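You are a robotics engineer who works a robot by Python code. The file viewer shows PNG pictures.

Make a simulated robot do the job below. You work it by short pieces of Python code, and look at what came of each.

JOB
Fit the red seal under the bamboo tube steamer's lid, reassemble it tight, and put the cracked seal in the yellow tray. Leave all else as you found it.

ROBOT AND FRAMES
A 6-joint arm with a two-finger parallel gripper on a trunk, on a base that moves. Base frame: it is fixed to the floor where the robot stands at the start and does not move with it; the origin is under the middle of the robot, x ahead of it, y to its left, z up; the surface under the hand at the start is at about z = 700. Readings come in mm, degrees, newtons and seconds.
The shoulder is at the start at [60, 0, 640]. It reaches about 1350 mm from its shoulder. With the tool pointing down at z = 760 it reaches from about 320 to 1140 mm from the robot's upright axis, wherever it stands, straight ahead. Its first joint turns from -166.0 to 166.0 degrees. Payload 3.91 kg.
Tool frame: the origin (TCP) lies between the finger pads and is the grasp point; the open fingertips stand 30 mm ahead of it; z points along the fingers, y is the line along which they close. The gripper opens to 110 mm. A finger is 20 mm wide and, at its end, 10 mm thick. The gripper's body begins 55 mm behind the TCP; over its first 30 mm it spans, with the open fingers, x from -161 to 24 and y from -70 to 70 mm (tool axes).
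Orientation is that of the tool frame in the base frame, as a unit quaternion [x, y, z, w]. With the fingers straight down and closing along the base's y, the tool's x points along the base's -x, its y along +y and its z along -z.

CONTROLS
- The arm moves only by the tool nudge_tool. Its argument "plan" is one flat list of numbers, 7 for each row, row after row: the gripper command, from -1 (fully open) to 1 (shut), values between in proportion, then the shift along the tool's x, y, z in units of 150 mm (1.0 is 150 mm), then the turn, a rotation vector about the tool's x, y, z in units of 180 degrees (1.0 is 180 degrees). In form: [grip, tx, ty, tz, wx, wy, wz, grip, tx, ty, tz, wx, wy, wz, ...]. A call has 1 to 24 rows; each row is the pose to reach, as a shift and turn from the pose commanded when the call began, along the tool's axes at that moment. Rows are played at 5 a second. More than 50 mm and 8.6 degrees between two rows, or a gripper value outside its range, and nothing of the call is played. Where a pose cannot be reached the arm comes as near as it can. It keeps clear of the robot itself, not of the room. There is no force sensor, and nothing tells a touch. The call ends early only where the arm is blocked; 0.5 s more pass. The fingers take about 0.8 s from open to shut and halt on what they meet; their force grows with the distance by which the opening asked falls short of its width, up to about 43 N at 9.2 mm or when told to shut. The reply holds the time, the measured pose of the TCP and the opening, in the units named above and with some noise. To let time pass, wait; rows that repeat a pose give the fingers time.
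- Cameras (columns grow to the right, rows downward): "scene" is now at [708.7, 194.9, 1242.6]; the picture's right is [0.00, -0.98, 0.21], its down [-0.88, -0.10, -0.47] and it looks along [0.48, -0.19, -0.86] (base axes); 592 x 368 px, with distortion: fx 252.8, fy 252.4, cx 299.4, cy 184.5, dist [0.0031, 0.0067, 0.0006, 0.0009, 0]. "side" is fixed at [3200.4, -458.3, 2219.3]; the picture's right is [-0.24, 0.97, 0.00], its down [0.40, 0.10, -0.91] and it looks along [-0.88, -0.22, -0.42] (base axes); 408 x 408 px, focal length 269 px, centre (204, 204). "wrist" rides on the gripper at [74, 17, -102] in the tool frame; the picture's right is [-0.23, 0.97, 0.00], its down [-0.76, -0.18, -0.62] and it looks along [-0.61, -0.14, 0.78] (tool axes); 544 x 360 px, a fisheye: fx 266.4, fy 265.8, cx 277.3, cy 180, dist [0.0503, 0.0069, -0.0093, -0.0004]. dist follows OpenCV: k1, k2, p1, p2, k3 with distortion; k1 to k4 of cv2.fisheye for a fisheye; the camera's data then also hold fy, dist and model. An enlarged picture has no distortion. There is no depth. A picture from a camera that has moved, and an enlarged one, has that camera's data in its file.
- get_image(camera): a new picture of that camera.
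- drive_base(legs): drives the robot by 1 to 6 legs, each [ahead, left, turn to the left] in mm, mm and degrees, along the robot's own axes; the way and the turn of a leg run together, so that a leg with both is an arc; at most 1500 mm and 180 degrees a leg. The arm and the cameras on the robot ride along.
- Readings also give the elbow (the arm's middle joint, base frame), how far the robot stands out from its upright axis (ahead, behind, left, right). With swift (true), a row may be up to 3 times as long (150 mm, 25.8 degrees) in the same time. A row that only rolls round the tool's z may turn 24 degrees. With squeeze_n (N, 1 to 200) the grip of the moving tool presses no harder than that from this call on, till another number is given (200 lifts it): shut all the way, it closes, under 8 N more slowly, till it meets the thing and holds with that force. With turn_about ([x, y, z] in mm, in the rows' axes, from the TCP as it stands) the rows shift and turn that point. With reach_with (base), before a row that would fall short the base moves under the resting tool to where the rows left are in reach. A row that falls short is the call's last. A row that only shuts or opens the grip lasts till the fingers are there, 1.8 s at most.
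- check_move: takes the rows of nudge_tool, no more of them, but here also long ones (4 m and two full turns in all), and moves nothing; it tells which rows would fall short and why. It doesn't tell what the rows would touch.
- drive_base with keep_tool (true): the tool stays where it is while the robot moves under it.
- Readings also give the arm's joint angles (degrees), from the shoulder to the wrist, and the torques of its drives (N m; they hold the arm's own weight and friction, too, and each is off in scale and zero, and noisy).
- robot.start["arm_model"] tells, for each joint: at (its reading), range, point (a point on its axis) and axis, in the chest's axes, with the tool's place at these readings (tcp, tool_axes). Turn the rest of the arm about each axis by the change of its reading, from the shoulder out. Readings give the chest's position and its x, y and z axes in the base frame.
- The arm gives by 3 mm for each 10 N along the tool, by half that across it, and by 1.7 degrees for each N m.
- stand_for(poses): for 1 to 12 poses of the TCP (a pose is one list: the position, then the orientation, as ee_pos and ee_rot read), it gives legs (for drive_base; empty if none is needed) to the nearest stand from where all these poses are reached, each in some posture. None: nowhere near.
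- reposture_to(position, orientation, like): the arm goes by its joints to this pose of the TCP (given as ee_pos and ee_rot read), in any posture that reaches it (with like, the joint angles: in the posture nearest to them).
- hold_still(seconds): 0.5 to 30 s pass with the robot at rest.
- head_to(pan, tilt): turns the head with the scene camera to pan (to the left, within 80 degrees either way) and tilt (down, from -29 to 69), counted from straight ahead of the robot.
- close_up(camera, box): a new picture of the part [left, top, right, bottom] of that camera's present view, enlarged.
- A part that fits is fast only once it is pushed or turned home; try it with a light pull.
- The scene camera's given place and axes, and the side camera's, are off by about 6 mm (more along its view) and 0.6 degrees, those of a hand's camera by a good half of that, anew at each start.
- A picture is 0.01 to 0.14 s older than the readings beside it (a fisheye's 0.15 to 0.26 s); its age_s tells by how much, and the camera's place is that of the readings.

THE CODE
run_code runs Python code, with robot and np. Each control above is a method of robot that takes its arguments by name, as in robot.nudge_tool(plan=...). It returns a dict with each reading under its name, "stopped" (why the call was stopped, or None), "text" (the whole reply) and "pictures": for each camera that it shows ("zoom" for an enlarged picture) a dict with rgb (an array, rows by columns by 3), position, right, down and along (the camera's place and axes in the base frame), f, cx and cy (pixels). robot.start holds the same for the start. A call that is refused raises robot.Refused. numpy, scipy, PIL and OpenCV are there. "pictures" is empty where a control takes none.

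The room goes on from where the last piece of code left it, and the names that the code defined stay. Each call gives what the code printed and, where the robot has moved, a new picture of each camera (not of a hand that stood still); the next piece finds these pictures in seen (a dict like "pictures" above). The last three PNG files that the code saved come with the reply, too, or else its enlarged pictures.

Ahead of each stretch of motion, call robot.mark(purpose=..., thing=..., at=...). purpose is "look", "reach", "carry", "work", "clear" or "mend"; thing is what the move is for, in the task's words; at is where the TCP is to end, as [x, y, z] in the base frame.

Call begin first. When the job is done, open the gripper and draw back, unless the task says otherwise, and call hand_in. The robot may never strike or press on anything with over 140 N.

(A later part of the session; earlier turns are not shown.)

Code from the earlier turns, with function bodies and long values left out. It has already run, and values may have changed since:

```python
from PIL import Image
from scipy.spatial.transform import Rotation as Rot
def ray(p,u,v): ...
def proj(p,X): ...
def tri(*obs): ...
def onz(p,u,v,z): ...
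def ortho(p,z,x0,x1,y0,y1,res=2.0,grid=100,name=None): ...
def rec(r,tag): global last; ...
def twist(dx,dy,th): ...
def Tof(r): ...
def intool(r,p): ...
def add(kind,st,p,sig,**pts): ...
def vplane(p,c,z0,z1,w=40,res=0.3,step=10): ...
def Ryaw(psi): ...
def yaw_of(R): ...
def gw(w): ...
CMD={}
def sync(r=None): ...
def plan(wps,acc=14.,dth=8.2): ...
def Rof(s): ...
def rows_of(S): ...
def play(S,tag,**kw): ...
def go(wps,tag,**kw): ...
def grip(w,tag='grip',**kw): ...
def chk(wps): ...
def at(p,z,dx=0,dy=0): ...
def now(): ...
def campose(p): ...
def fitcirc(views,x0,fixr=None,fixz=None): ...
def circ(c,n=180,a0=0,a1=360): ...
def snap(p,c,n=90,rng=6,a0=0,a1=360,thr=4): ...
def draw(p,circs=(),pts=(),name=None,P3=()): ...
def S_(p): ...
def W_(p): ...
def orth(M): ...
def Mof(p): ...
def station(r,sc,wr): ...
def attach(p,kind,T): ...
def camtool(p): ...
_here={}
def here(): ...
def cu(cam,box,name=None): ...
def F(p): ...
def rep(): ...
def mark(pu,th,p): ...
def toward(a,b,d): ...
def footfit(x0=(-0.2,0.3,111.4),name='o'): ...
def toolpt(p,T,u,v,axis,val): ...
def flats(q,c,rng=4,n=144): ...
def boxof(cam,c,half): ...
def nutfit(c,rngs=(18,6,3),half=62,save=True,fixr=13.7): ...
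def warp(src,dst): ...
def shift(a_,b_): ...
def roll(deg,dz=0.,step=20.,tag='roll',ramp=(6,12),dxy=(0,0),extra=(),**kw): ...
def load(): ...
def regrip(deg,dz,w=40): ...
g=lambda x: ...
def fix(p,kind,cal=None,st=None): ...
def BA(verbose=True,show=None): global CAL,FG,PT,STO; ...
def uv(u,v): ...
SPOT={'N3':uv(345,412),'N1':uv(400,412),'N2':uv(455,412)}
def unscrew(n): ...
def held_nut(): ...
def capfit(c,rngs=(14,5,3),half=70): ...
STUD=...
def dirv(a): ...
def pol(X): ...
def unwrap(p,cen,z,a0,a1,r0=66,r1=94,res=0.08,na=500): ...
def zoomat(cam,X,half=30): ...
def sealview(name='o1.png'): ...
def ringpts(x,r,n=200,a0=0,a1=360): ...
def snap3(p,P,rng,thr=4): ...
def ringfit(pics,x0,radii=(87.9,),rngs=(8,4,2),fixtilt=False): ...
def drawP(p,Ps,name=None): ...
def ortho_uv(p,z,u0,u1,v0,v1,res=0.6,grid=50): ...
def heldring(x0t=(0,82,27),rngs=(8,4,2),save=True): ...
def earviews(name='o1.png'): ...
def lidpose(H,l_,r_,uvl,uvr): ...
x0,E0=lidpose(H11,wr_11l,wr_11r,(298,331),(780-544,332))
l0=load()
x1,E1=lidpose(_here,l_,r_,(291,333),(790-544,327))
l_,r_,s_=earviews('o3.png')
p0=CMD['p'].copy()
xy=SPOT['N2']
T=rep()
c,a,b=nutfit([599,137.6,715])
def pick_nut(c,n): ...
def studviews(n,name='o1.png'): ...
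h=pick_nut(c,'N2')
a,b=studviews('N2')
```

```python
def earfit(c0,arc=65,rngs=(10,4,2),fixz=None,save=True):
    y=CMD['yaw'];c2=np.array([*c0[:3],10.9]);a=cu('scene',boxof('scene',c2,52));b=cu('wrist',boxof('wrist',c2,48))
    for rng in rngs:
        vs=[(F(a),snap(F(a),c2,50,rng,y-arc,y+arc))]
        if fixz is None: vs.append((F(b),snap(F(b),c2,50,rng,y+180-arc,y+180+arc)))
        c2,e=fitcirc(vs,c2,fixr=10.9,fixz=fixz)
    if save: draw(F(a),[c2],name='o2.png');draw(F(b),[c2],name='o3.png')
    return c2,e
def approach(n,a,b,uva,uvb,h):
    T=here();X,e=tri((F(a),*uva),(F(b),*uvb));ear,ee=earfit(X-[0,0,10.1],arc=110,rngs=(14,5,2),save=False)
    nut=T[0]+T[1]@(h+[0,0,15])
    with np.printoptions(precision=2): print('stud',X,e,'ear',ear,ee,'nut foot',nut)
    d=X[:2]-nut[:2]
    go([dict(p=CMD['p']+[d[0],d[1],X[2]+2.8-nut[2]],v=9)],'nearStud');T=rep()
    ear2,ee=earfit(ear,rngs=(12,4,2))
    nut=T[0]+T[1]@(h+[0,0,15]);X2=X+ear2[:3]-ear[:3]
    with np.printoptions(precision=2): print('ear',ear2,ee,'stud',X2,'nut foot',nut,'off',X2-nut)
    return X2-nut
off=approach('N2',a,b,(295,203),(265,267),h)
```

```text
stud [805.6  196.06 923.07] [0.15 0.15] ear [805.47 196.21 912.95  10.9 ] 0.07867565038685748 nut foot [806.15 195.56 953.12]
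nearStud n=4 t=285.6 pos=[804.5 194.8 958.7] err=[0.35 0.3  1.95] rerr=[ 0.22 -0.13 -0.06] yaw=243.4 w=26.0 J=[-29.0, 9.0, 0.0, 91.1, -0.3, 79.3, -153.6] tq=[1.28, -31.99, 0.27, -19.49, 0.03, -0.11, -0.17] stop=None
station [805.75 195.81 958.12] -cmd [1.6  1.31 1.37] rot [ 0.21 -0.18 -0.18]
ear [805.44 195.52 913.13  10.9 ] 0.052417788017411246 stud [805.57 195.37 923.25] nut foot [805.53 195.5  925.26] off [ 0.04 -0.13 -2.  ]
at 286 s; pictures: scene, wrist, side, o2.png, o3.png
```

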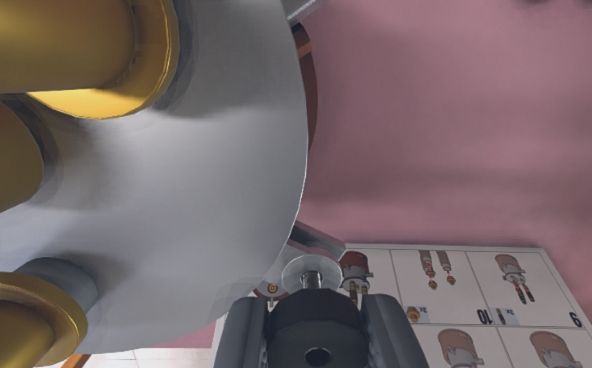

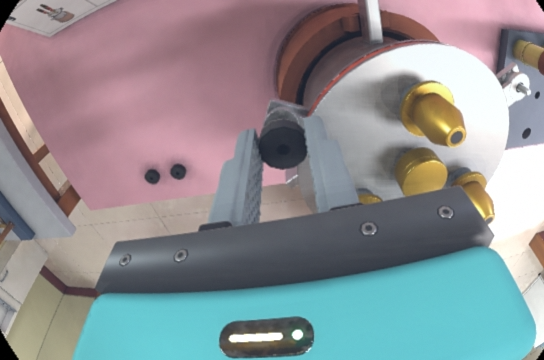

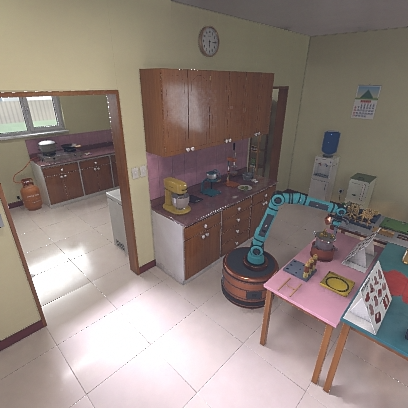

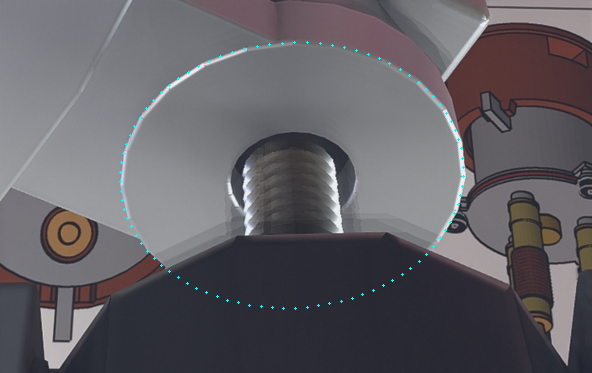

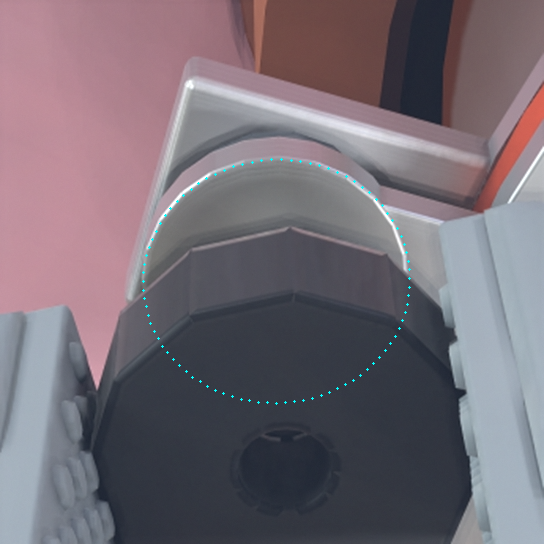

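```python
def gap(save=True):
    T=here();hh=held_nut();ear,ee=earfit([*T[0][:2],913.],arc=50,rngs=(14,5,2),fixz=None,save=save);top=(T[0]+T[1]@hh)
    with np.printoptions(precision=2): print('nut top',top,'ear',ear,round(ee,2),'height over ear',round(top[2]-ear[2],2))
l0=load()
go([dict(p=CMD['p']+[off[0],off[1],-9.5],v=3)],'onStud');T=rep();print(l0,load());gap()
```

```text
onStud n=4 t=287.0 pos=[805.3 196.1 949.6] err=[1.11 1.73 2.35] rerr=[ 0.16 -0.04 -0.06] yaw=243.4 w=26.0 J=[-29.0, 9.2, 0.0, 91.9, -0.3, 78.5, -153.6] tq=[0.16, -31.77, 0.38, -19.23, 0.41, -0.35, -0.14] stop=None
station [805.39 195.91 949.08] -cmd [1.2  1.55 1.84] rot [ 0.13 -0.15 -0.19]
51.48 51.0
nut [804.98 195.31 931.03  13.7 ] 0.09 in tool [-0.78 -0.12 18.06]
nut top [804.98 195.31 931.03] ear [804.93 195.31 913.2   10.9 ] 0.05 height over ear 17.83
at 287 s; pictures: scene, wrist, side, o2.png, o3.png
```

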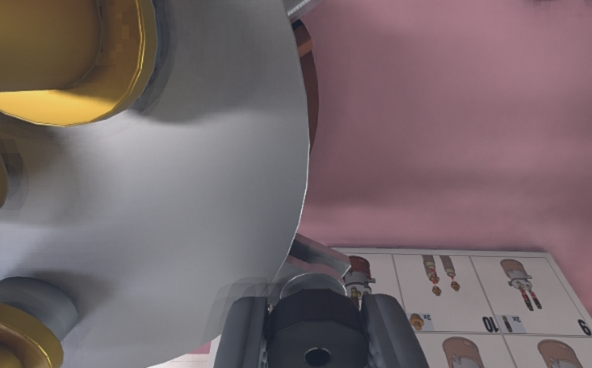

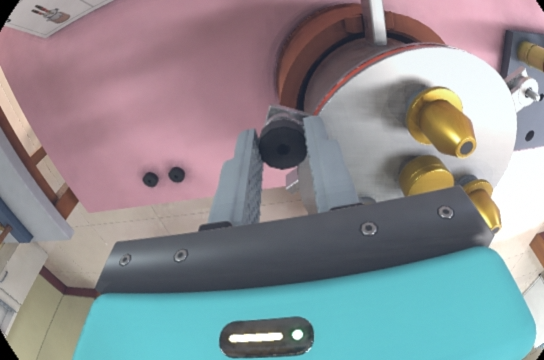

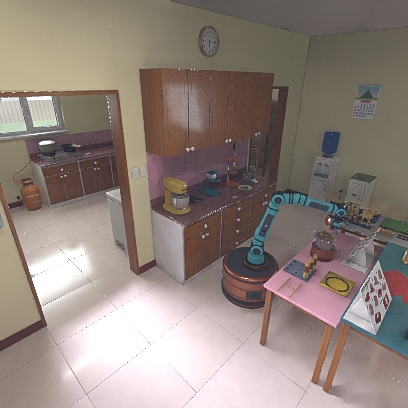

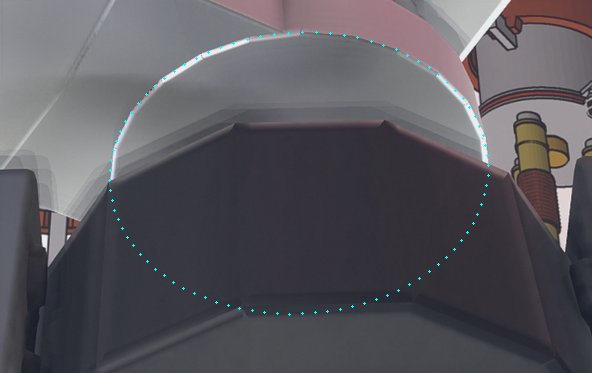

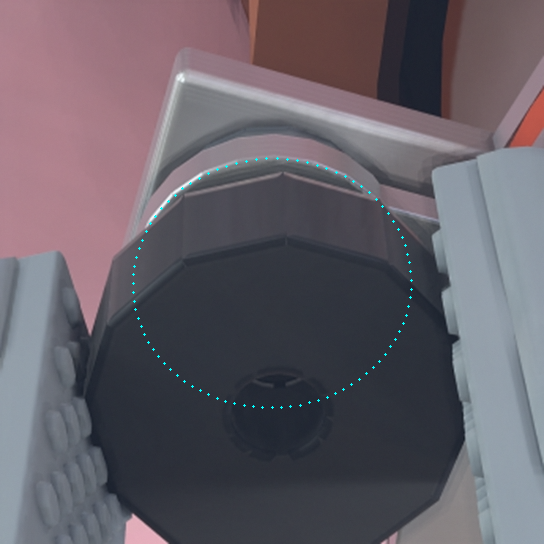

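```python
mark('work','lid nut',CMD['p']+[0,0,-3])
roll(-315,dz=-2.0,step=22,tag='in0');rep();print(load());gap()
```

```text
in0 n=16 t=290.8 pos=[803.7 196.1 949.7] err=[-0.49  1.73  4.45] rerr=[ 0.09 -0.07 -0.17] yaw=-71.6 w=26.0 J=[-29.0, 9.2, 0.0, 91.9, -0.1, 78.5, 161.2] tq=[2.57, -31.01, 0.36, -16.75, -0.3, 0.72, -0.21] stop=None
station [804.63 196.62 948.95] -cmd [0.44 2.25 3.7 ] rot [ 0.12 -0.07 -0.1 ]
47.760000000000005
nut [804.92 196.11 930.89  13.7 ] 0.1 in tool [-0.6   0.08 18.06]
nut top [804.92 196.11 930.89] ear [804.72 195.99 913.88  10.9 ] 0.05 height over ear 17.02
at 291 s; pictures: scene, wrist, side, o2.png, o3.png
```

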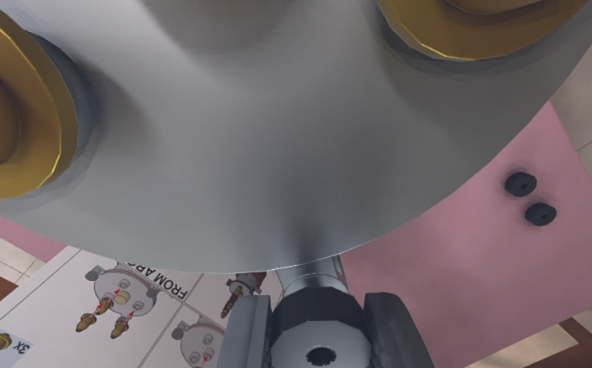

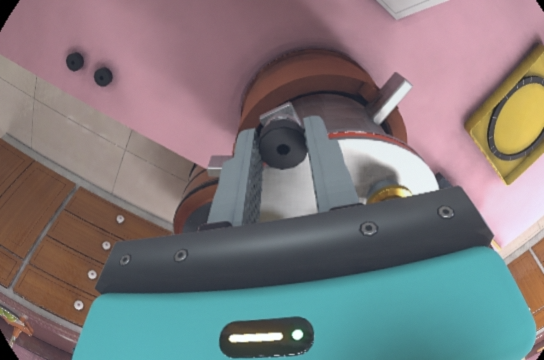

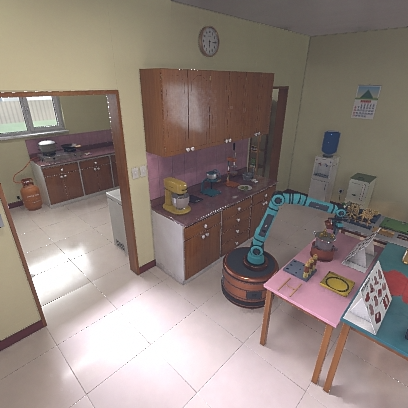

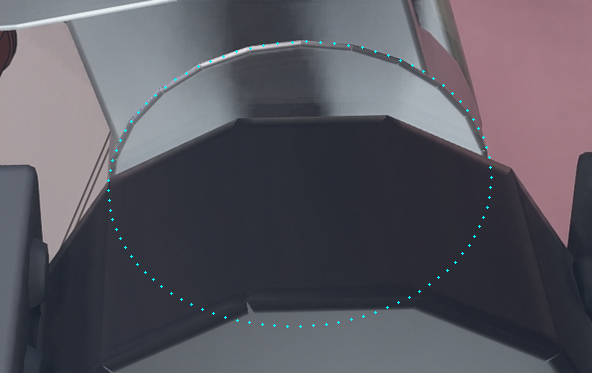

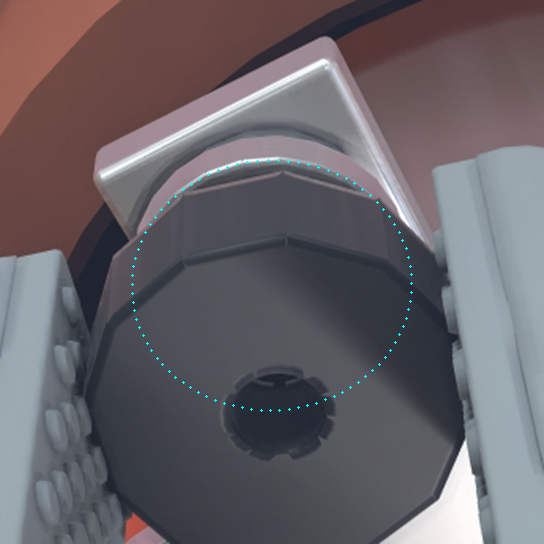

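```python
tot=315
regrip(300,2.0);roll(-300,dz=-0.8,step=23,ramp=(12,),tag='in1');tot+=300;rep();gap(False)
regrip(300,0);roll(-300,dz=-0.7,step=23,ramp=(12,),tag='in2');tot+=300;rep();gap()
```

```text
regrip n=16 t=294.9 pos=[805.4 194.5 947.9] err=[1.21 0.13 0.65] rerr=[ 0.25 -0.27  0.12] yaw=228.4 w=40.1 J=[-29.0, 9.1, 0.0, 92.2, -0.3, 78.2, -138.9] tq=[1.66, -32.32, 0.56, -18.88, 0.06, -0.15, -0.14] stop=None
close n=1 t=295.5 pos=[805.1 194.6 947.8] err=[0.91 0.23 0.55] rerr=[ 0.25 -0.27  0.12] yaw=228.4 w=26.2 J=[-29.1, 9.1, 0.0, 92.2, -0.3, 78.3, -138.9] tq=[1.03, -33.87, 0.43, -19.17, 0.15, -0.08, -0.19] stop=None
in1 n=14 t=299.0 pos=[805.5 195.  947.6] err=[1.31 0.63 1.15] rerr=[-0.23 -0.12  0.15] yaw=-71.6 w=26.2 J=[-29.0, 9.2, 0.0, 92.1, -0.1, 78.5, 161.0] tq=[1.95, -33.08, 0.37, -20.95, -0.13, -0.48, -0.21] stop=None
station [805.38 195.1  947.02] -cmd [1.19 0.74 0.57] rot [-0.12 -0.15  0.13]
nut [805.54 194.59 928.93  13.7 ] 0.1 in tool [-0.48 -0.04 18.09]
nut top [805.54 194.59 928.93] ear [805.17 195.38 913.47  10.9 ] 0.04 height over ear 15.46
regrip n=15 t=302.9 pos=[805.6 194.7 948.1] err=[1.41 0.33 1.65] rerr=[0.36 0.04 0.12] yaw=228.4 w=40.0 J=[-28.9, 9.1, 0.0, 92.2, 0.0, 78.2, -139.1] tq=[2.02, -32.69, 0.6, -18.86, 0.18, -0.09, -0.21] stop=None
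close n=1 t=303.5 pos=[805.8 195.9 945.9] err=[ 1.61  1.53 -0.55] rerr=[ 0.26 -0.01  0.12] yaw=228.4 w=25.8 J=[-28.9, 9.1, 0.0, 92.2, 0.0, 78.3, -139.1] tq=[1.32, -32.79, 0.22, -18.94, -0.03, 0.28, -0.23] stop=None
in2 n=14 t=307.0 pos=[804.8 195.3 947.3] err=[0.61 0.93 1.55] rerr=[ 0.09 -0.07 -0.26] yaw=-71.6 w=25.8 J=[-28.9, 9.1, 0.0, 92.2, 0.0, 78.2, 161.3] tq=[3.03, -34.95, 0.44, -18.87, -0.44, 0.49, -0.27] stop=None
station [805.06 195.68 946.82] -cmd [0.87 1.31 1.07] rot [ 0.18 -0.02 -0.28]
nut [805.28 194.87 928.77  13.7 ] 0.1 in tool [-0.88 -0.07 18.04]
nut top [805.28 194.87 928.77] ear [805.03 195.22 913.63  10.9 ] 0.05 height over ear 15.15
at 307 s; pictures: scene, wrist, side, o2.png, o3.png
```

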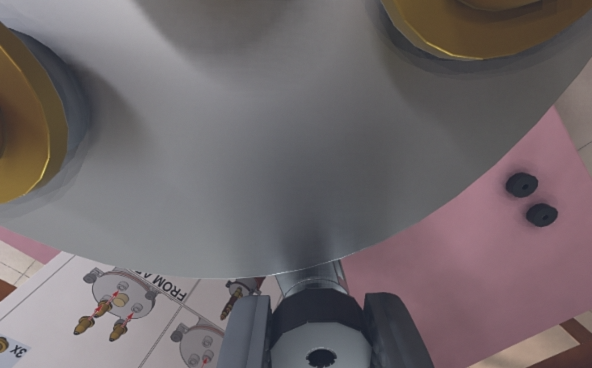

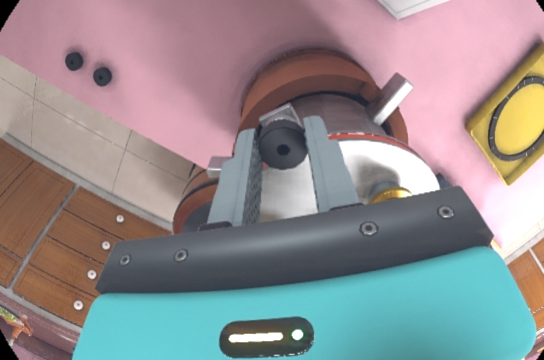

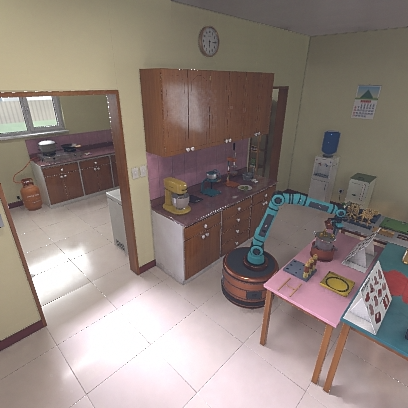

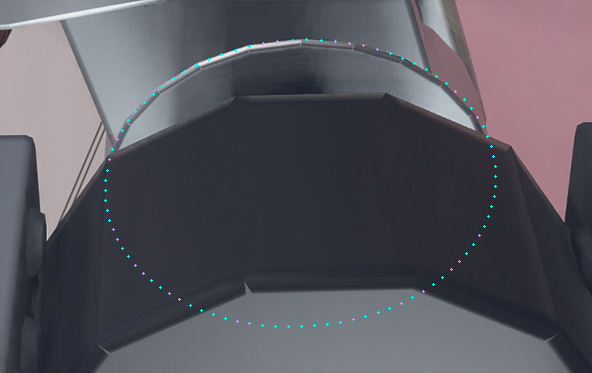

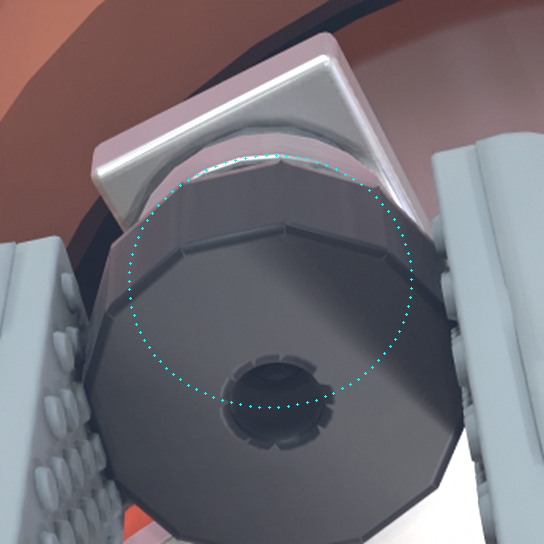

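```python
def tq7(): return last['joint torques'][6]
def lag():
    return float(Rot.from_matrix(here()[1]@CMD['R'].T).as_rotvec(degrees=True)[2])
regrip(300,0)
for d in (150,150):
    roll(-d,dz=-0.4,step=20,ramp=(12,),tag='in3');tot+=d;print(tot,tq7(),round(lag(),2))
    if abs(tq7()+0.22)>0.25: break
gap()
```

```text
regrip n=15 t=310.9 pos=[805.2 195.2 947.5] err=[1.01 0.83 1.75] rerr=[ 0.25 -0.27  0.12] yaw=228.4 w=40.3 J=[-29.0, 9.2, 0.0, 92.2, -0.2, 78.1, -138.9] tq=[1.8, -32.97, 0.5, -18.96, 0.21, -0.09, -0.14] stop=None
close n=1 t=311.4 pos=[805.2 195.1 947.7] err=[1.01 0.73 1.95] rerr=[ 0.25 -0.27  0.12] yaw=228.4 w=26.2 J=[-29.0, 9.1, 0.0, 92.2, -0.2, 78.2, -139.0] tq=[1.01, -33.19, 0.39, -19.3, 0.36, -0.12, -0.29] stop=None
in3 n=8 t=313.7 pos=[804.7 193.6 947.7] err=[ 0.51 -0.77  2.35] rerr=[-0.09 -0.07 -0.26] yaw=78.4 w=26.2 J=[-28.9, 9.2, 0.0, 92.2, 0.0, 78.5, 11.3] tq=[0.55, -34.25, 0.41, -20.17, 0.08, -0.54, -0.2] stop=None
1065 -0.2 -0.24
in3 n=8 t=315.9 pos=[805.3 196.6 946.4] err=[1.11 2.23 1.45] rerr=[ 0.16  0.03 -0.33] yaw=-71.6 w=26.2 J=[-29.0, 9.2, 0.0, 92.3, -0.1, 78.2, 161.5] tq=[2.84, -33.77, 0.29, -19.06, -0.38, 0.53, -0.31] stop=None
1215 -0.31 -0.37
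nut [805.73 195.97 927.68  13.7 ] 0.11 in tool [-0.64  0.05 18.07]
nut top [805.73 195.97 927.68] ear [805.47 196.11 913.04  10.9 ] 0.05 height over ear 14.64
at 316 s; pictures: scene, wrist, side, o2.png, o3.png
```

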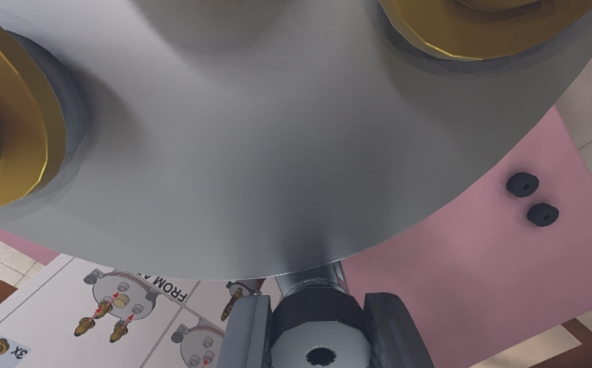

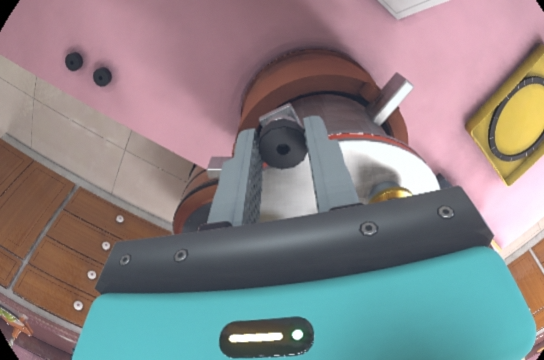

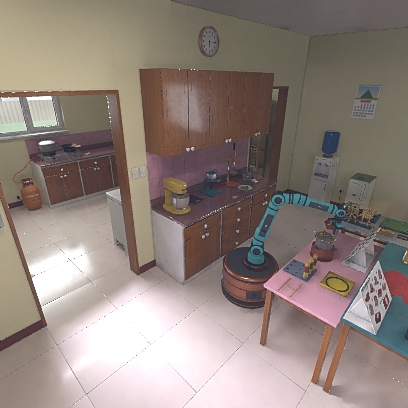

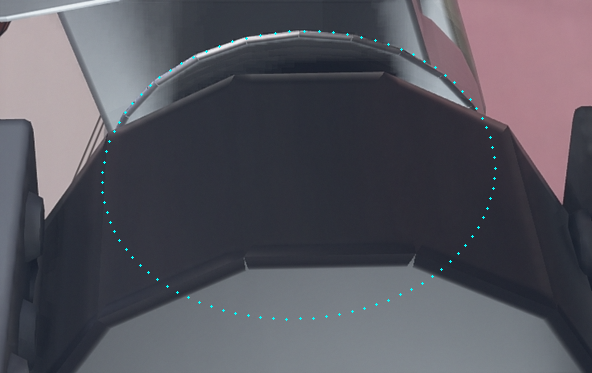

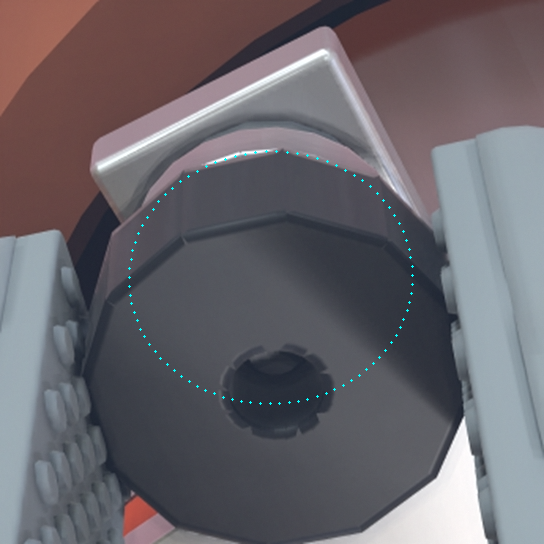

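```python
regrip(300,0)
for d in (120,40,25,20,20,20,20,20,15):
    roll(-d,dz=-d/400,step=20 if d>50 else 10,ramp=(12,) if d>50 else (),tag='in4');tot+=d;print(tot,tq7(),round(lag(),2),last['width'])
    if abs(tq7()+0.22)>0.25 or lag()>0.8: break
gap()
```

```text
regrip n=15 t=319.8 pos=[805.  195.8 944.9] err=[ 0.81  1.43 -0.05] rerr=[ 0.35 -0.22  0.12] yaw=228.4 w=39.9 J=[-29.0, 9.2, 0.0, 92.3, -0.3, 77.9, -138.9] tq=[1.46, -32.7, 0.19, -18.97, 0.04, -0.06, -0.2] stop=None
close n=1 t=320.3 pos=[805.  195.7 945. ] err=[0.81 1.33 0.05] rerr=[ 0.29 -0.37  0.12] yaw=228.4 w=26.1 J=[-29.0, 9.2, 0.0, 92.3, -0.3, 78.0, -138.9] tq=[0.41, -32.82, 0.36, -20.01, 0.28, -0.18, -0.26] stop=None
in4 n=7 t=322.4 pos=[804.4 193.5 945.7] err=[ 0.21 -0.87  1.05] rerr=[-0.04 -0.25  0.15] yaw=108.4 w=26.1 J=[-29.0, 9.2, 0.0, 92.3, -0.1, 78.3, -19.1] tq=[1.2, -33.84, -0.01, -20.39, -0.08, -0.76, -0.22] stop=None
1335 -0.22 0.16 26.1
in4 n=4 t=323.7 pos=[804.1 193.7 945.6] err=[-0.09 -0.67  1.05] rerr=[ 0.  0. -0.] yaw=68.4 w=26.1 J=[-28.9, 9.1, 0.0, 92.4, 0.0, 78.1, 21.1] tq=[3.81, -35.91, 0.47, -21.19, -0.46, -0.51, -0.21] stop=None
1375 -0.21 -0.03 26.1
in4 n=3 t=325.0 pos=[803.9 193.9 945.7] err=[-0.29 -0.47  1.21] rerr=[ 0.15 -0.06  0.03] yaw=43.4 w=26.1 J=[-28.9, 9.1, 0.0, 92.4, 0.0, 78.1, 46.1] tq=[3.37, -33.94, 0.58, -20.32, -0.84, -0.06, -0.19] stop=None
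1400 -0.19 -0.02 26.1
in4 n=2 t=325.9 pos=[804.6 194.9 944.7] err=[0.41 0.53 0.26] rerr=[ 0.14 -0.09 -0.08] yaw=23.4 w=26.1 J=[-29.0, 9.2, 0.0, 92.4, -0.1, 78.1, 66.2] tq=[4.16, -34.75, 0.24, -20.37, -1.1, 0.32, -0.26] stop=None
1420 -0.26 -0.11 26.1
in4 n=2 t=326.9 pos=[804.7 195.2 944.9] err=[0.51 0.83 0.51] rerr=[ 0.11  0.   -0.08] yaw=3.4 w=26.1 J=[-29.0, 9.2, 0.0, 92.3, 0.0, 78.2, 86.1] tq=[4.41, -35.45, 0.54, -19.12, -0.84, 0.48, -0.09] stop=None
1440 -0.09 -0.06 26.1
in4 n=2 t=328.0 pos=[804.6 195.3 944.7] err=[0.41 0.93 0.36] rerr=[ 0.45 -0.07  0.27] yaw=-16.6 w=26.1 J=[-29.0, 9.1, 0.0, 92.4, 0.0, 78.0, 105.9] tq=[4.7, -35.04, 0.36, -19.16, -0.89, 1.15, -0.02] stop=None
1460 -0.02 0.18 26.1
in4 n=2 t=328.9 pos=[805.  195.1 944.6] err=[0.81 0.73 0.31] rerr=[ 0.47 -0.04  0.49] yaw=-36.6 w=26.1 J=[-29.0, 9.0, 0.0, 92.5, -0.1, 77.8, 125.6] tq=[3.31, -34.71, 0.43, -19.11, -0.15, 1.3, 0.24] stop=None
1480 0.24 0.5 26.1
nut [805.35 195.2  926.74  13.7 ] 0.1 in tool [-0.8   0.03 17.91]
nut top [805.35 195.2  926.74] ear [805.02 195.4  913.06  10.9 ] 0.05 height over ear 13.68
at 329 s; pictures: scene, wrist, side, o2.png, o3.png
```

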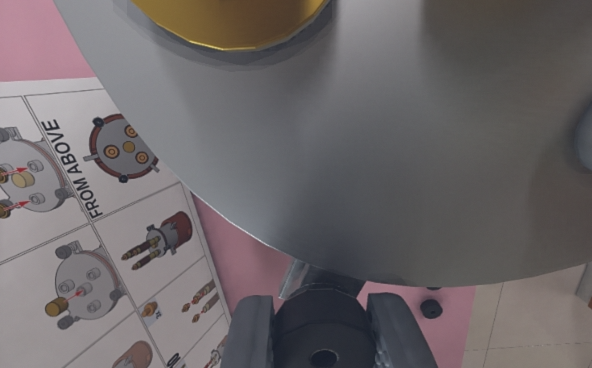

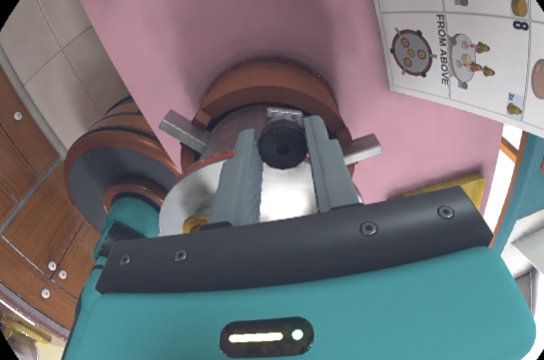

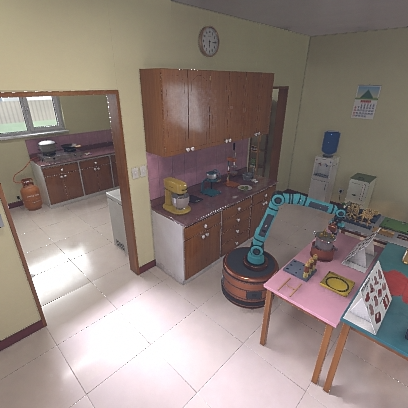

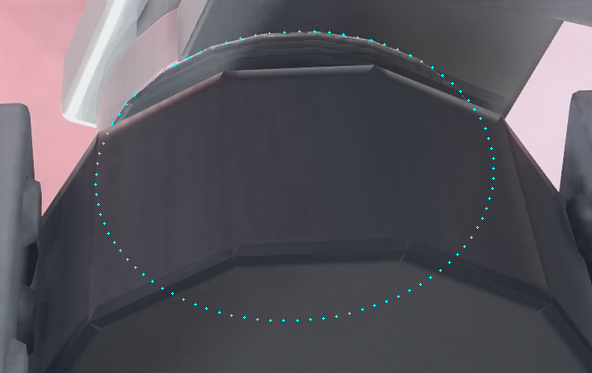

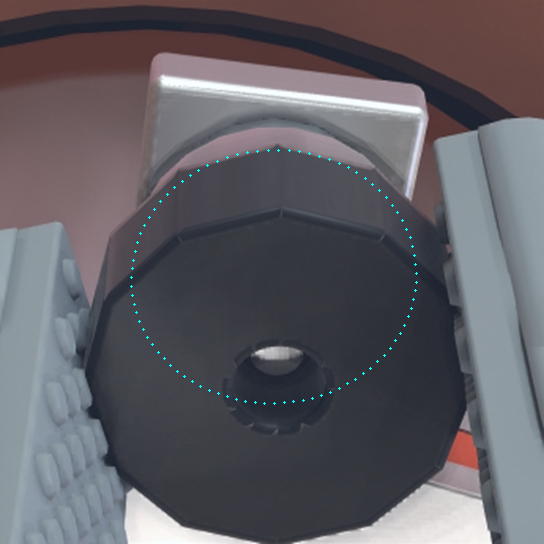

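```python
def nutang():
    T=here();c,a,b=nutfit(T[0]+T[1]@np.array([0,0,18.]),save=False,rngs=(8,4,3))
    f=flats(F(b),c,3)[0];return round((f-yaw_of(T[1])+15)%30-15,1)
print('nut turned in grip',nutang())
for d in (10,10,10):
    roll(-d,step=5,ramp=(),tag='snug');tot+=d;print(tot,tq7(),round(lag(),2),last['width'],nutang())
    if abs(tq7()+0.22)>0.85 or last['width']>26.6: break
```

```text
nut [805.08 195.46 927.47  13.7 ] 0.09 in tool [-0.42  0.08 17.18]
nut turned in grip -0.2
snug n=2 t=329.9 pos=[805.3 194.8 945.2] err=[1.11 0.43 0.91] rerr=[ 0.57 -0.12  0.8 ] yaw=-46.6 w=26.2 J=[-29.0, 9.0, 0.0, 92.5, -0.1, 77.8, 135.3] tq=[3.31, -34.12, 0.34, -20.09, 0.11, 0.71, 0.35] stop=None
nut [805.72 195.37 928.    13.7 ] 0.11 in tool [-0.43 -0.12 17.08]
1490 0.35 0.77 26.2 3.6
snug n=2 t=330.8 pos=[805.4 194.7 945.2] err=[1.21 0.33 0.91] rerr=[ 0.35 -0.32  0.91] yaw=-56.6 w=26.8 J=[-29.0, 9.1, 0.0, 92.5, -0.3, 77.9, 145.2] tq=[1.57, -34.31, 0.23, -19.12, 0.39, 0.77, 0.32] stop=None
nut [805.15 195.41 928.01  13.7 ] 0.09 in tool [-0.05 -0.04 16.91]
1500 0.32 0.91 26.8 7.5
at 331 s; pictures: scene, wrist, side, 627_zoom.png, 631_zoom.png, 632_zoom.png
```

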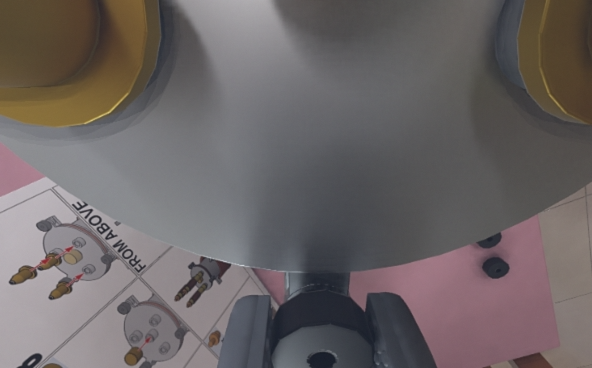

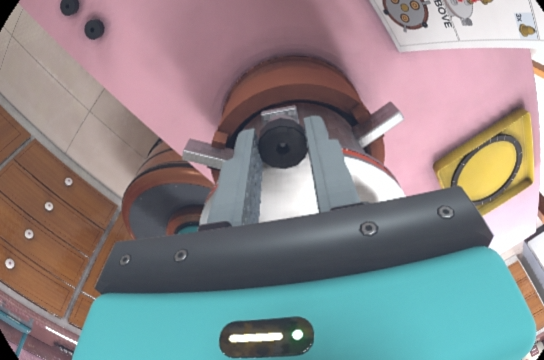

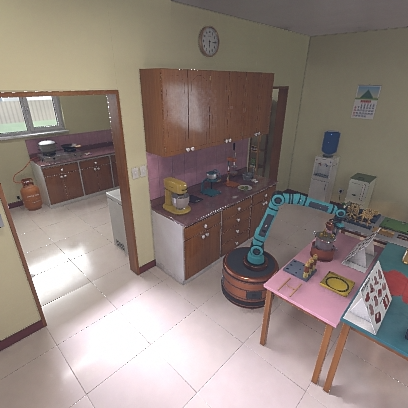

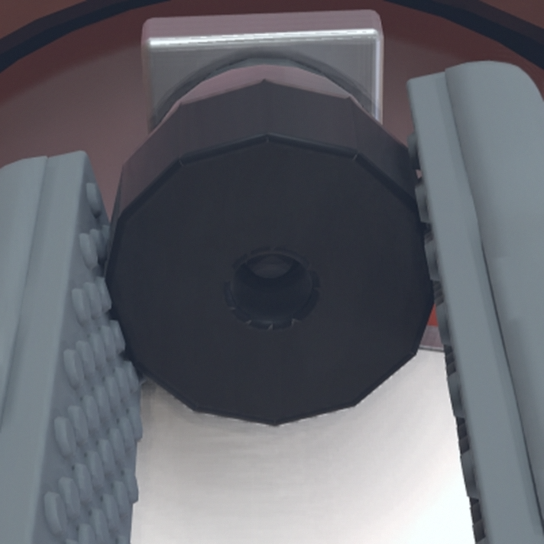

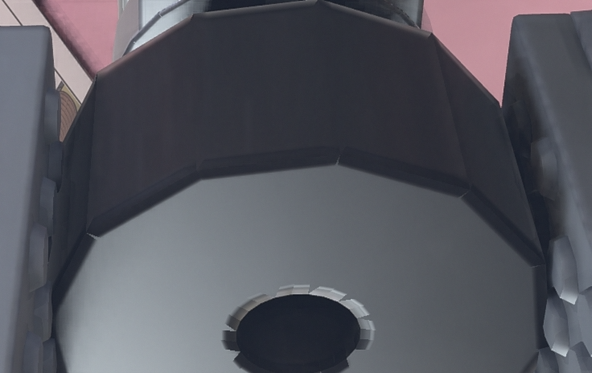

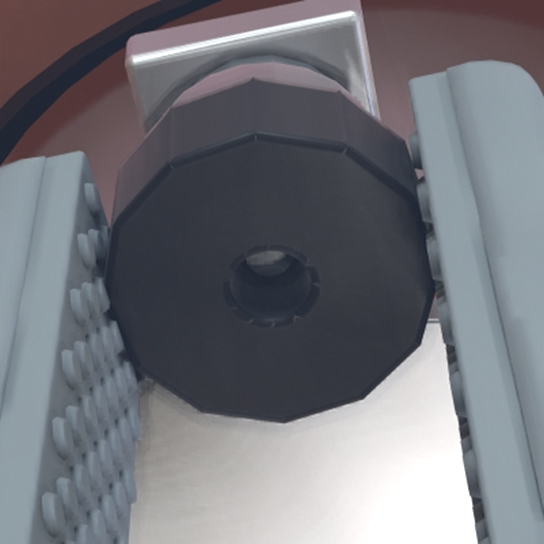

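```python
def nutabs():
    T=here();c,a,b=nutfit(T[0]+T[1]@np.array([0,0,17.3]),save=False,rngs=(8,4,3))
    return flats(F(b),c,3),round(yaw_of(T[1]),1),b
f,y,b=nutabs();print(f,y)
roll(-15,step=5,ramp=(),tag='snug');tot+=15;f,y,b=nutabs();print(tot,tq7(),round(lag(),2),last['width'],f,y)
Image.fromarray(g(b['rgb'])).save('o1.png')
```

```text
nut [805.11 195.4  927.99  13.7 ] 0.11 in tool [-0.04 -0.09 16.93]
(11.4, 0.13, 13.72) -55.7
snug n=3 t=331.9 pos=[805.2 195.2 945.6] err=[1.01 0.83 1.31] rerr=[ 0.19 -0.13  0.31] yaw=-71.6 w=26.1 J=[-29.0, 9.2, 0.0, 92.3, -0.2, 78.0, 160.7] tq=[1.16, -33.54, 0.23, -20.67, 0.01, -0.33, -0.03] stop=None
nut [805.   195.54 928.04  13.7 ] 0.11 in tool [-0.28 -0.04 17.  ]
1515 -0.03 0.38 26.1 (11.3, 0.13, 13.7) -71.2
at 332 s; pictures: scene, wrist, side, o1.png
```

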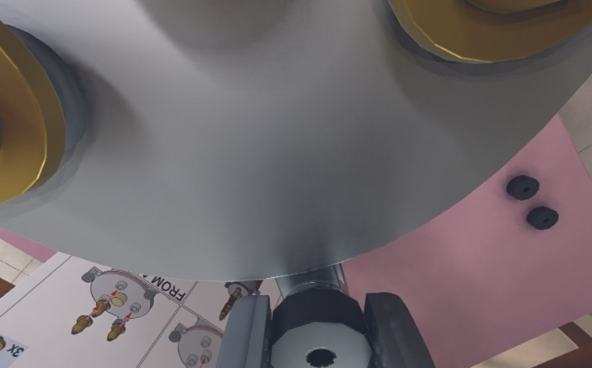

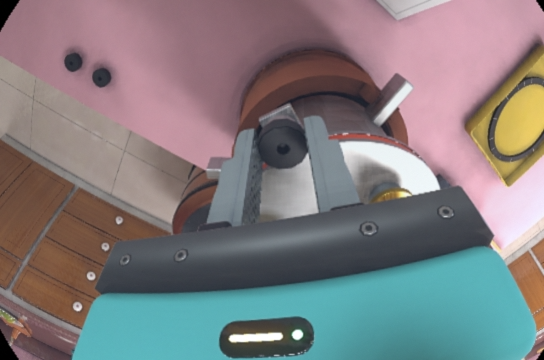

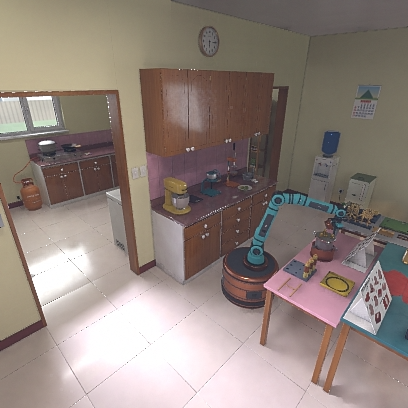

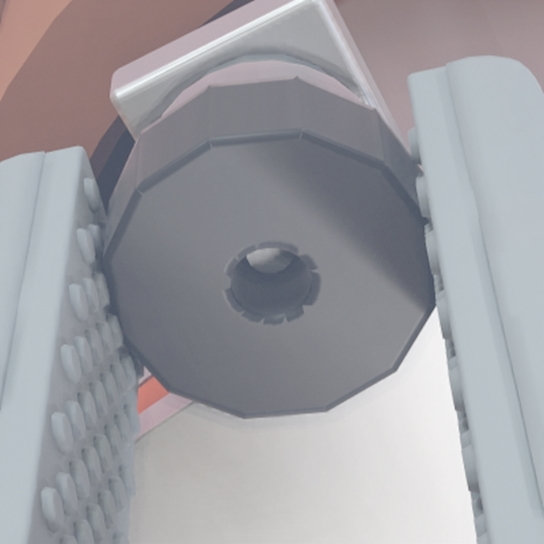

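```python
def to_spot(n):
    p0=CMD['p'].copy();y0=CMD['yaw'];xy=SPOT[n]
    mark('clear','lid nut',at(p0,1000))
    grip(42,'open')
    mark('reach','lid nut',at(xy,733))
    go([dict(p=at(p0,965),v=12),dict(p=at(p0,1005),r=22,v=25),dict(p=at(xy,1005),yaw=(y0+63.4)/2+20,r=110),dict(p=at(xy,790),yaw=63.4,v=40),dict(p=at(xy,757),v=15)],'hoverNut');rep()
    c,a,b=nutfit([*(xy+[1,1.7]),714.6],save=False);f=flats(F(b),c,3);print('flats',f)
    assert abs(c[2]-714.6)<2 and np.linalg.norm(c[:2]-xy)<5 and abs(f[0]-3.4)<4
    return c
c=to_spot('N1')
h=pick_nut(c,'N1')
a,b=studviews('N1')
```

```text
open n=1 t=332.5 pos=[806.3 195.4 947. ] err=[2.11 1.03 2.71] rerr=[ 0.19 -0.13 -0.01] yaw=-71.6 w=42.3 J=[-29.0, 9.2, 0.0, 92.2, -0.2, 78.2, 161.2] tq=[1.35, -32.32, 0.35, -18.64, -0.03, -0.02, -0.17] stop=None
hoverNut n=23 t=337.7 pos=[550.2 164.4 758.1] err=[-0.54  1.82  1.1 ] rerr=[ 0.02 -0.26 -0.22] yaw=63.4 w=42.3 J=[-50.1, 15.6, 0.0, 104.3, -0.3, 60.1, 47.6] tq=[1.6, -37.63, 0.56, -17.34, 0.03, -0.29, -0.17] stop=None
station [550.72 164.26 757.42] -cmd [-0.02  1.68  0.42] rot [-0.04 -0.29 -0.24]
nut [551.92 164.58 714.76  13.7 ] 0.11 in tool [-0.76 -0.72 42.67]
flats (3.1, 0.17, 13.73)
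atNut n=3 t=338.8 pos=[552.6 164.1 733.3] err=[0.78 1.23 0.6 ] rerr=[ 0.02 -0.26 -0.22] yaw=63.4 w=42.3 J=[-50.0, 16.6, 0.0, 105.6, -0.3, 57.7, 47.5] tq=[2.07, -37.33, 0.37, -17.35, 0.03, -0.21, -0.25] stop=None
station [552.43 164.33 733.29] -cmd [0.61 1.46 0.59] rot [-0.03 -0.3  -0.25]
closeNut n=1 t=339.5 pos=[552.8 163.7 733.4] err=[0.98 0.83 0.7 ] rerr=[ 0.12 -0.19 -0.22] yaw=63.4 w=26.4 J=[-50.0, 16.5, 0.0, 105.8, -0.3, 57.4, 47.5] tq=[1.65, -38.7, 0.65, -17.56, 0.05, -0.2, -0.19] stop=None
nut [552.97 163.63 715.37  13.7 ] 0.1 in tool [ 0.16 -0.11 18.1 ]
overStud n=24 t=345.5 pos=[ 814.8   17.4 1011.7] err=[2.06 0.91 0.72] rerr=[ 0.12 -0.2  -0.36] yaw=242.2 w=26.4 J=[-27.9, -8.2, 0.0, 104.6, -0.2, 83.4, -153.4] tq=[1.95, -16.31, 0.26, -19.09, 0.19, -0.08, -0.21] stop=None
overStud n=2 t=346.3 pos=[817.2  15.7 984.5] err=[1.1 1.1 0.5] rerr=[-0.07 -0.32 -0.06] yaw=243.4 w=26.4 J=[-27.6, -8.3, 0.0, 107.4, -0.3, 80.7, -155.2] tq=[1.86, -16.36, 0.38, -18.98, 0.11, -0.11, -0.23] stop=None
station [817.4   15.79 984.54] -cmd [1.3  1.19 0.54] rot [-0.01 -0.25 -0.07]
nut [817.16  15.43 965.54  13.7 ] 0.11 in tool [-0.46 -0.14 18.99]
at 346 s; pictures: scene, wrist, side, o1.png
```

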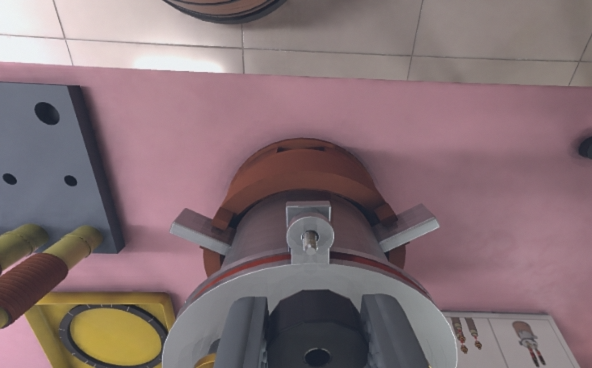

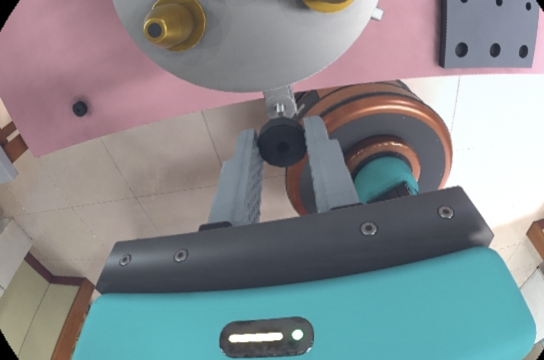

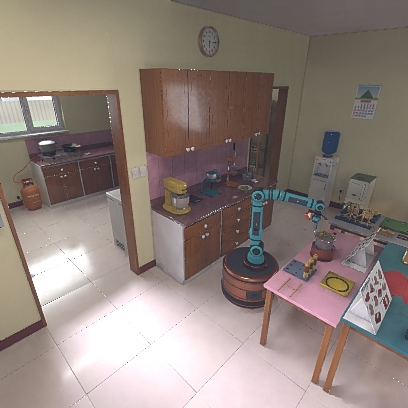

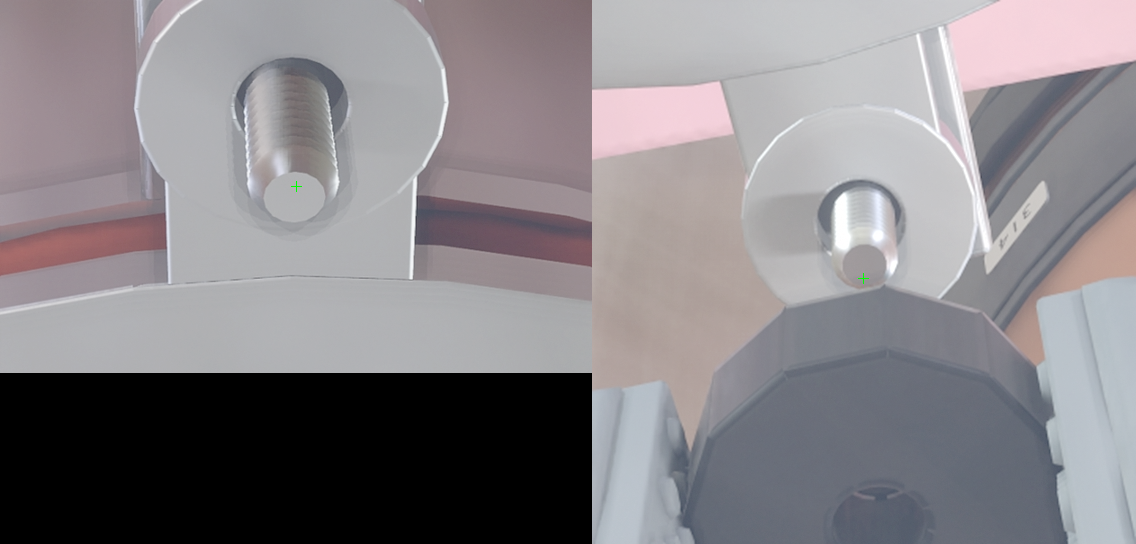

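```python
T=here();c_,a_,b_=nutfit(T[0]+T[1]@np.array([0,0,18.3]),save=False,rngs=(5,3,2))
Image.fromarray(np.hstack([np.vstack([g(draw(F(a_),[c_])),np.zeros((544-a_['rgb'].shape[0],592,3),np.uint8)]),g(draw(F(b_),[c_]))])).save('o1.png')
h=(h+T[1].T@(c_[:3]-T[0]))/2
off=approach('N1',a,b,(294.5,197),(272.5,265),h)
```

```text
nut [817.5   15.87 966.34  13.7 ] 0.08 in tool [ 0.08 -0.02 18.2 ]
stud [817.16  16.36 922.69] [0.14 0.14] ear [816.71  16.36 912.72  10.9 ] 0.06694898382274386 nut foot [817.4   15.65 950.94]
nearStud n=3 t=347.5 pos=[815.7  16.7 958. ] err=[-0.17  1.39 -0.55] rerr=[-0.07 -0.32 -0.06] yaw=243.4 w=26.4 J=[-27.6, -7.9, 0.0, 109.9, -0.2, 77.9, -155.2] tq=[2.2, -16.61, 0.53, -19.52, 0.14, -0.07, -0.18] stop=None
station [816.45  16.54 957.84] -cmd [ 0.58  1.23 -0.71] rot [-0.03 -0.22 -0.11]
ear [816.04  15.82 913.13  10.9 ] 0.061166776140059116 stud [816.49  15.82 923.11] nut foot [816.42  16.39 924.24] off [ 0.06 -0.57 -1.14]
at 347 s; pictures: scene, wrist, side, o1.png, o2.png, o3.png
```

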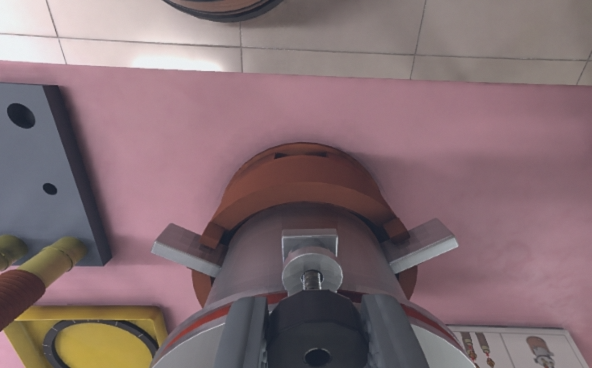

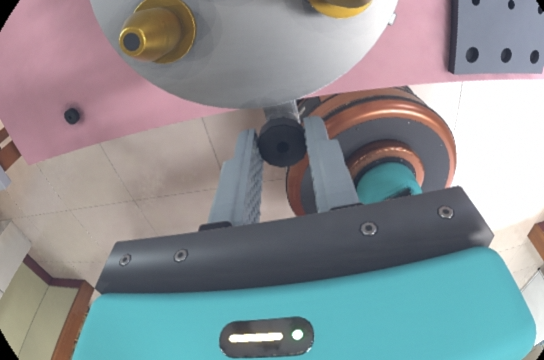

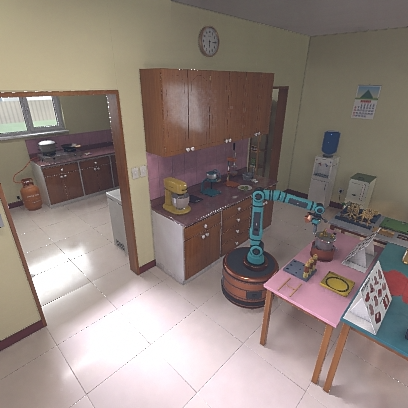

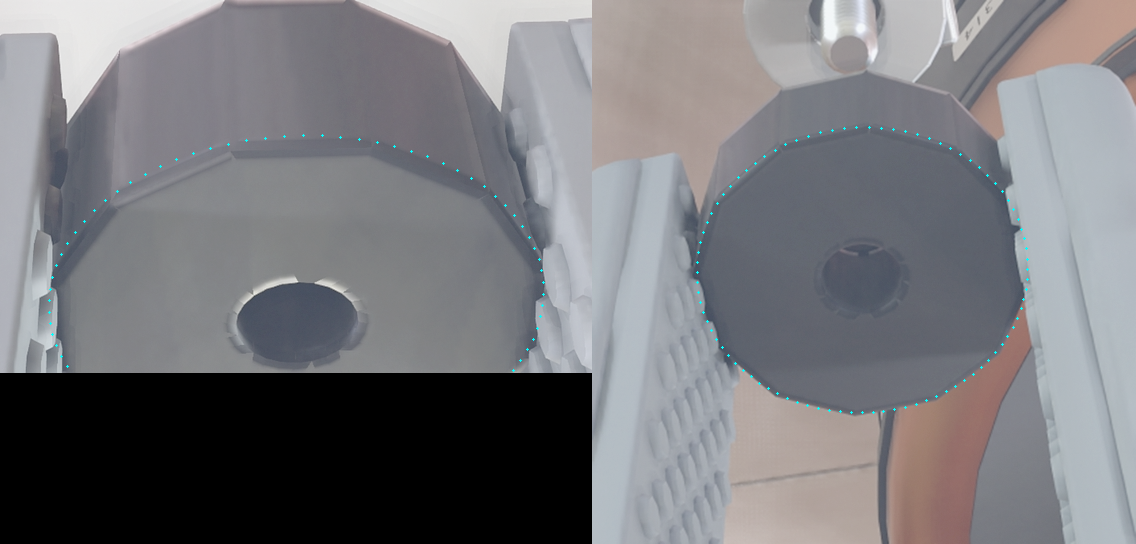

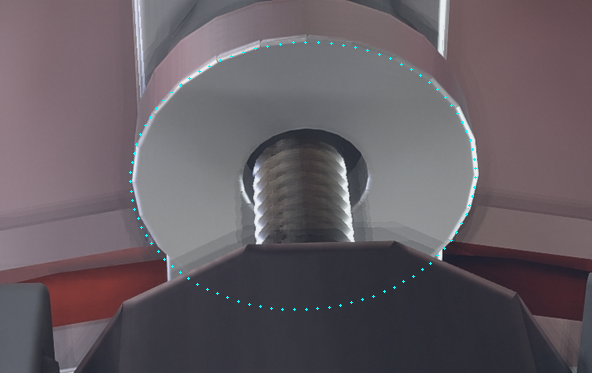

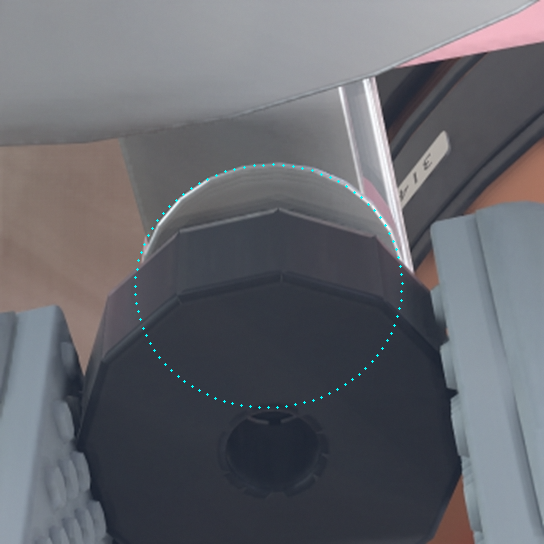

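```python
def gap(save=False):
    T=here();c,a,b=nutfit(T[0]+T[1]@np.array([0,0,18.]),save=False,rngs=(8,3,2));ear,ee=earfit([*T[0][:2],913.],arc=50,rngs=(14,5,2),save=save)
    with np.printoptions(precision=2): print('ear',ear,round(ee,2),'height over ear',round(c[2]-ear[2],2))
    return c[2]-ear[2]
l0=load()
go([dict(p=CMD['p']+[off[0],off[1],off[2]-8.3],v=3)],'onStud');T=rep();print(l0,load());g0=gap()
assert g0<19.3
mark('work','lid nut',CMD['p']+[0,0,-3])
roll(-315,dz=-2.0,step=22,tag='in0');rep();print(load());gap(True)
```

```text
onStud n=4 t=348.5 pos=[816.8  15.8 950.8] err=[0.87 1.06 1.69] rerr=[-0.04 -0.16 -0.06] yaw=243.4 w=26.4 J=[-27.5, -7.9, 0.0, 110.7, -0.1, 77.0, -155.2] tq=[1.37, -14.52, 0.64, -18.11, -0.27, -0.02, -0.18] stop=None
station [817.25  15.7  949.75] -cmd [1.32 0.96 0.64] rot [ 0.   -0.14 -0.12]
36.129999999999995 32.629999999999995
nut [817.36  15.88 931.7   13.7 ] 0.08 in tool [ 0.18 -0.02 18.05]
ear [817.2   16.64 912.61  10.9 ] 0.04 height over ear 19.09
in0 n=16 t=352.3 pos=[816.9  15.5 950.4] err=[0.97 0.76 3.29] rerr=[0.   0.   0.31] yaw=-71.6 w=26.4 J=[-27.4, -7.8, 0.0, 110.8, -0.1, 77.0, 159.2] tq=[2.4, -12.54, 0.34, -16.49, -0.43, -0.25, -0.24] stop=None
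station [816.89  15.52 949.42] -cmd [0.96 0.78 2.31] rot [-0.   -0.03  0.29]
29.029999999999998
nut [816.76  15.67 931.34  13.7 ] 0.08 in tool [ 0.19 -0.08 18.09]
ear [816.54  15.91 913.62  10.9 ] 0.05 height over ear 17.72
at 352 s; pictures: scene, wrist, side, o2.png, o3.png
```

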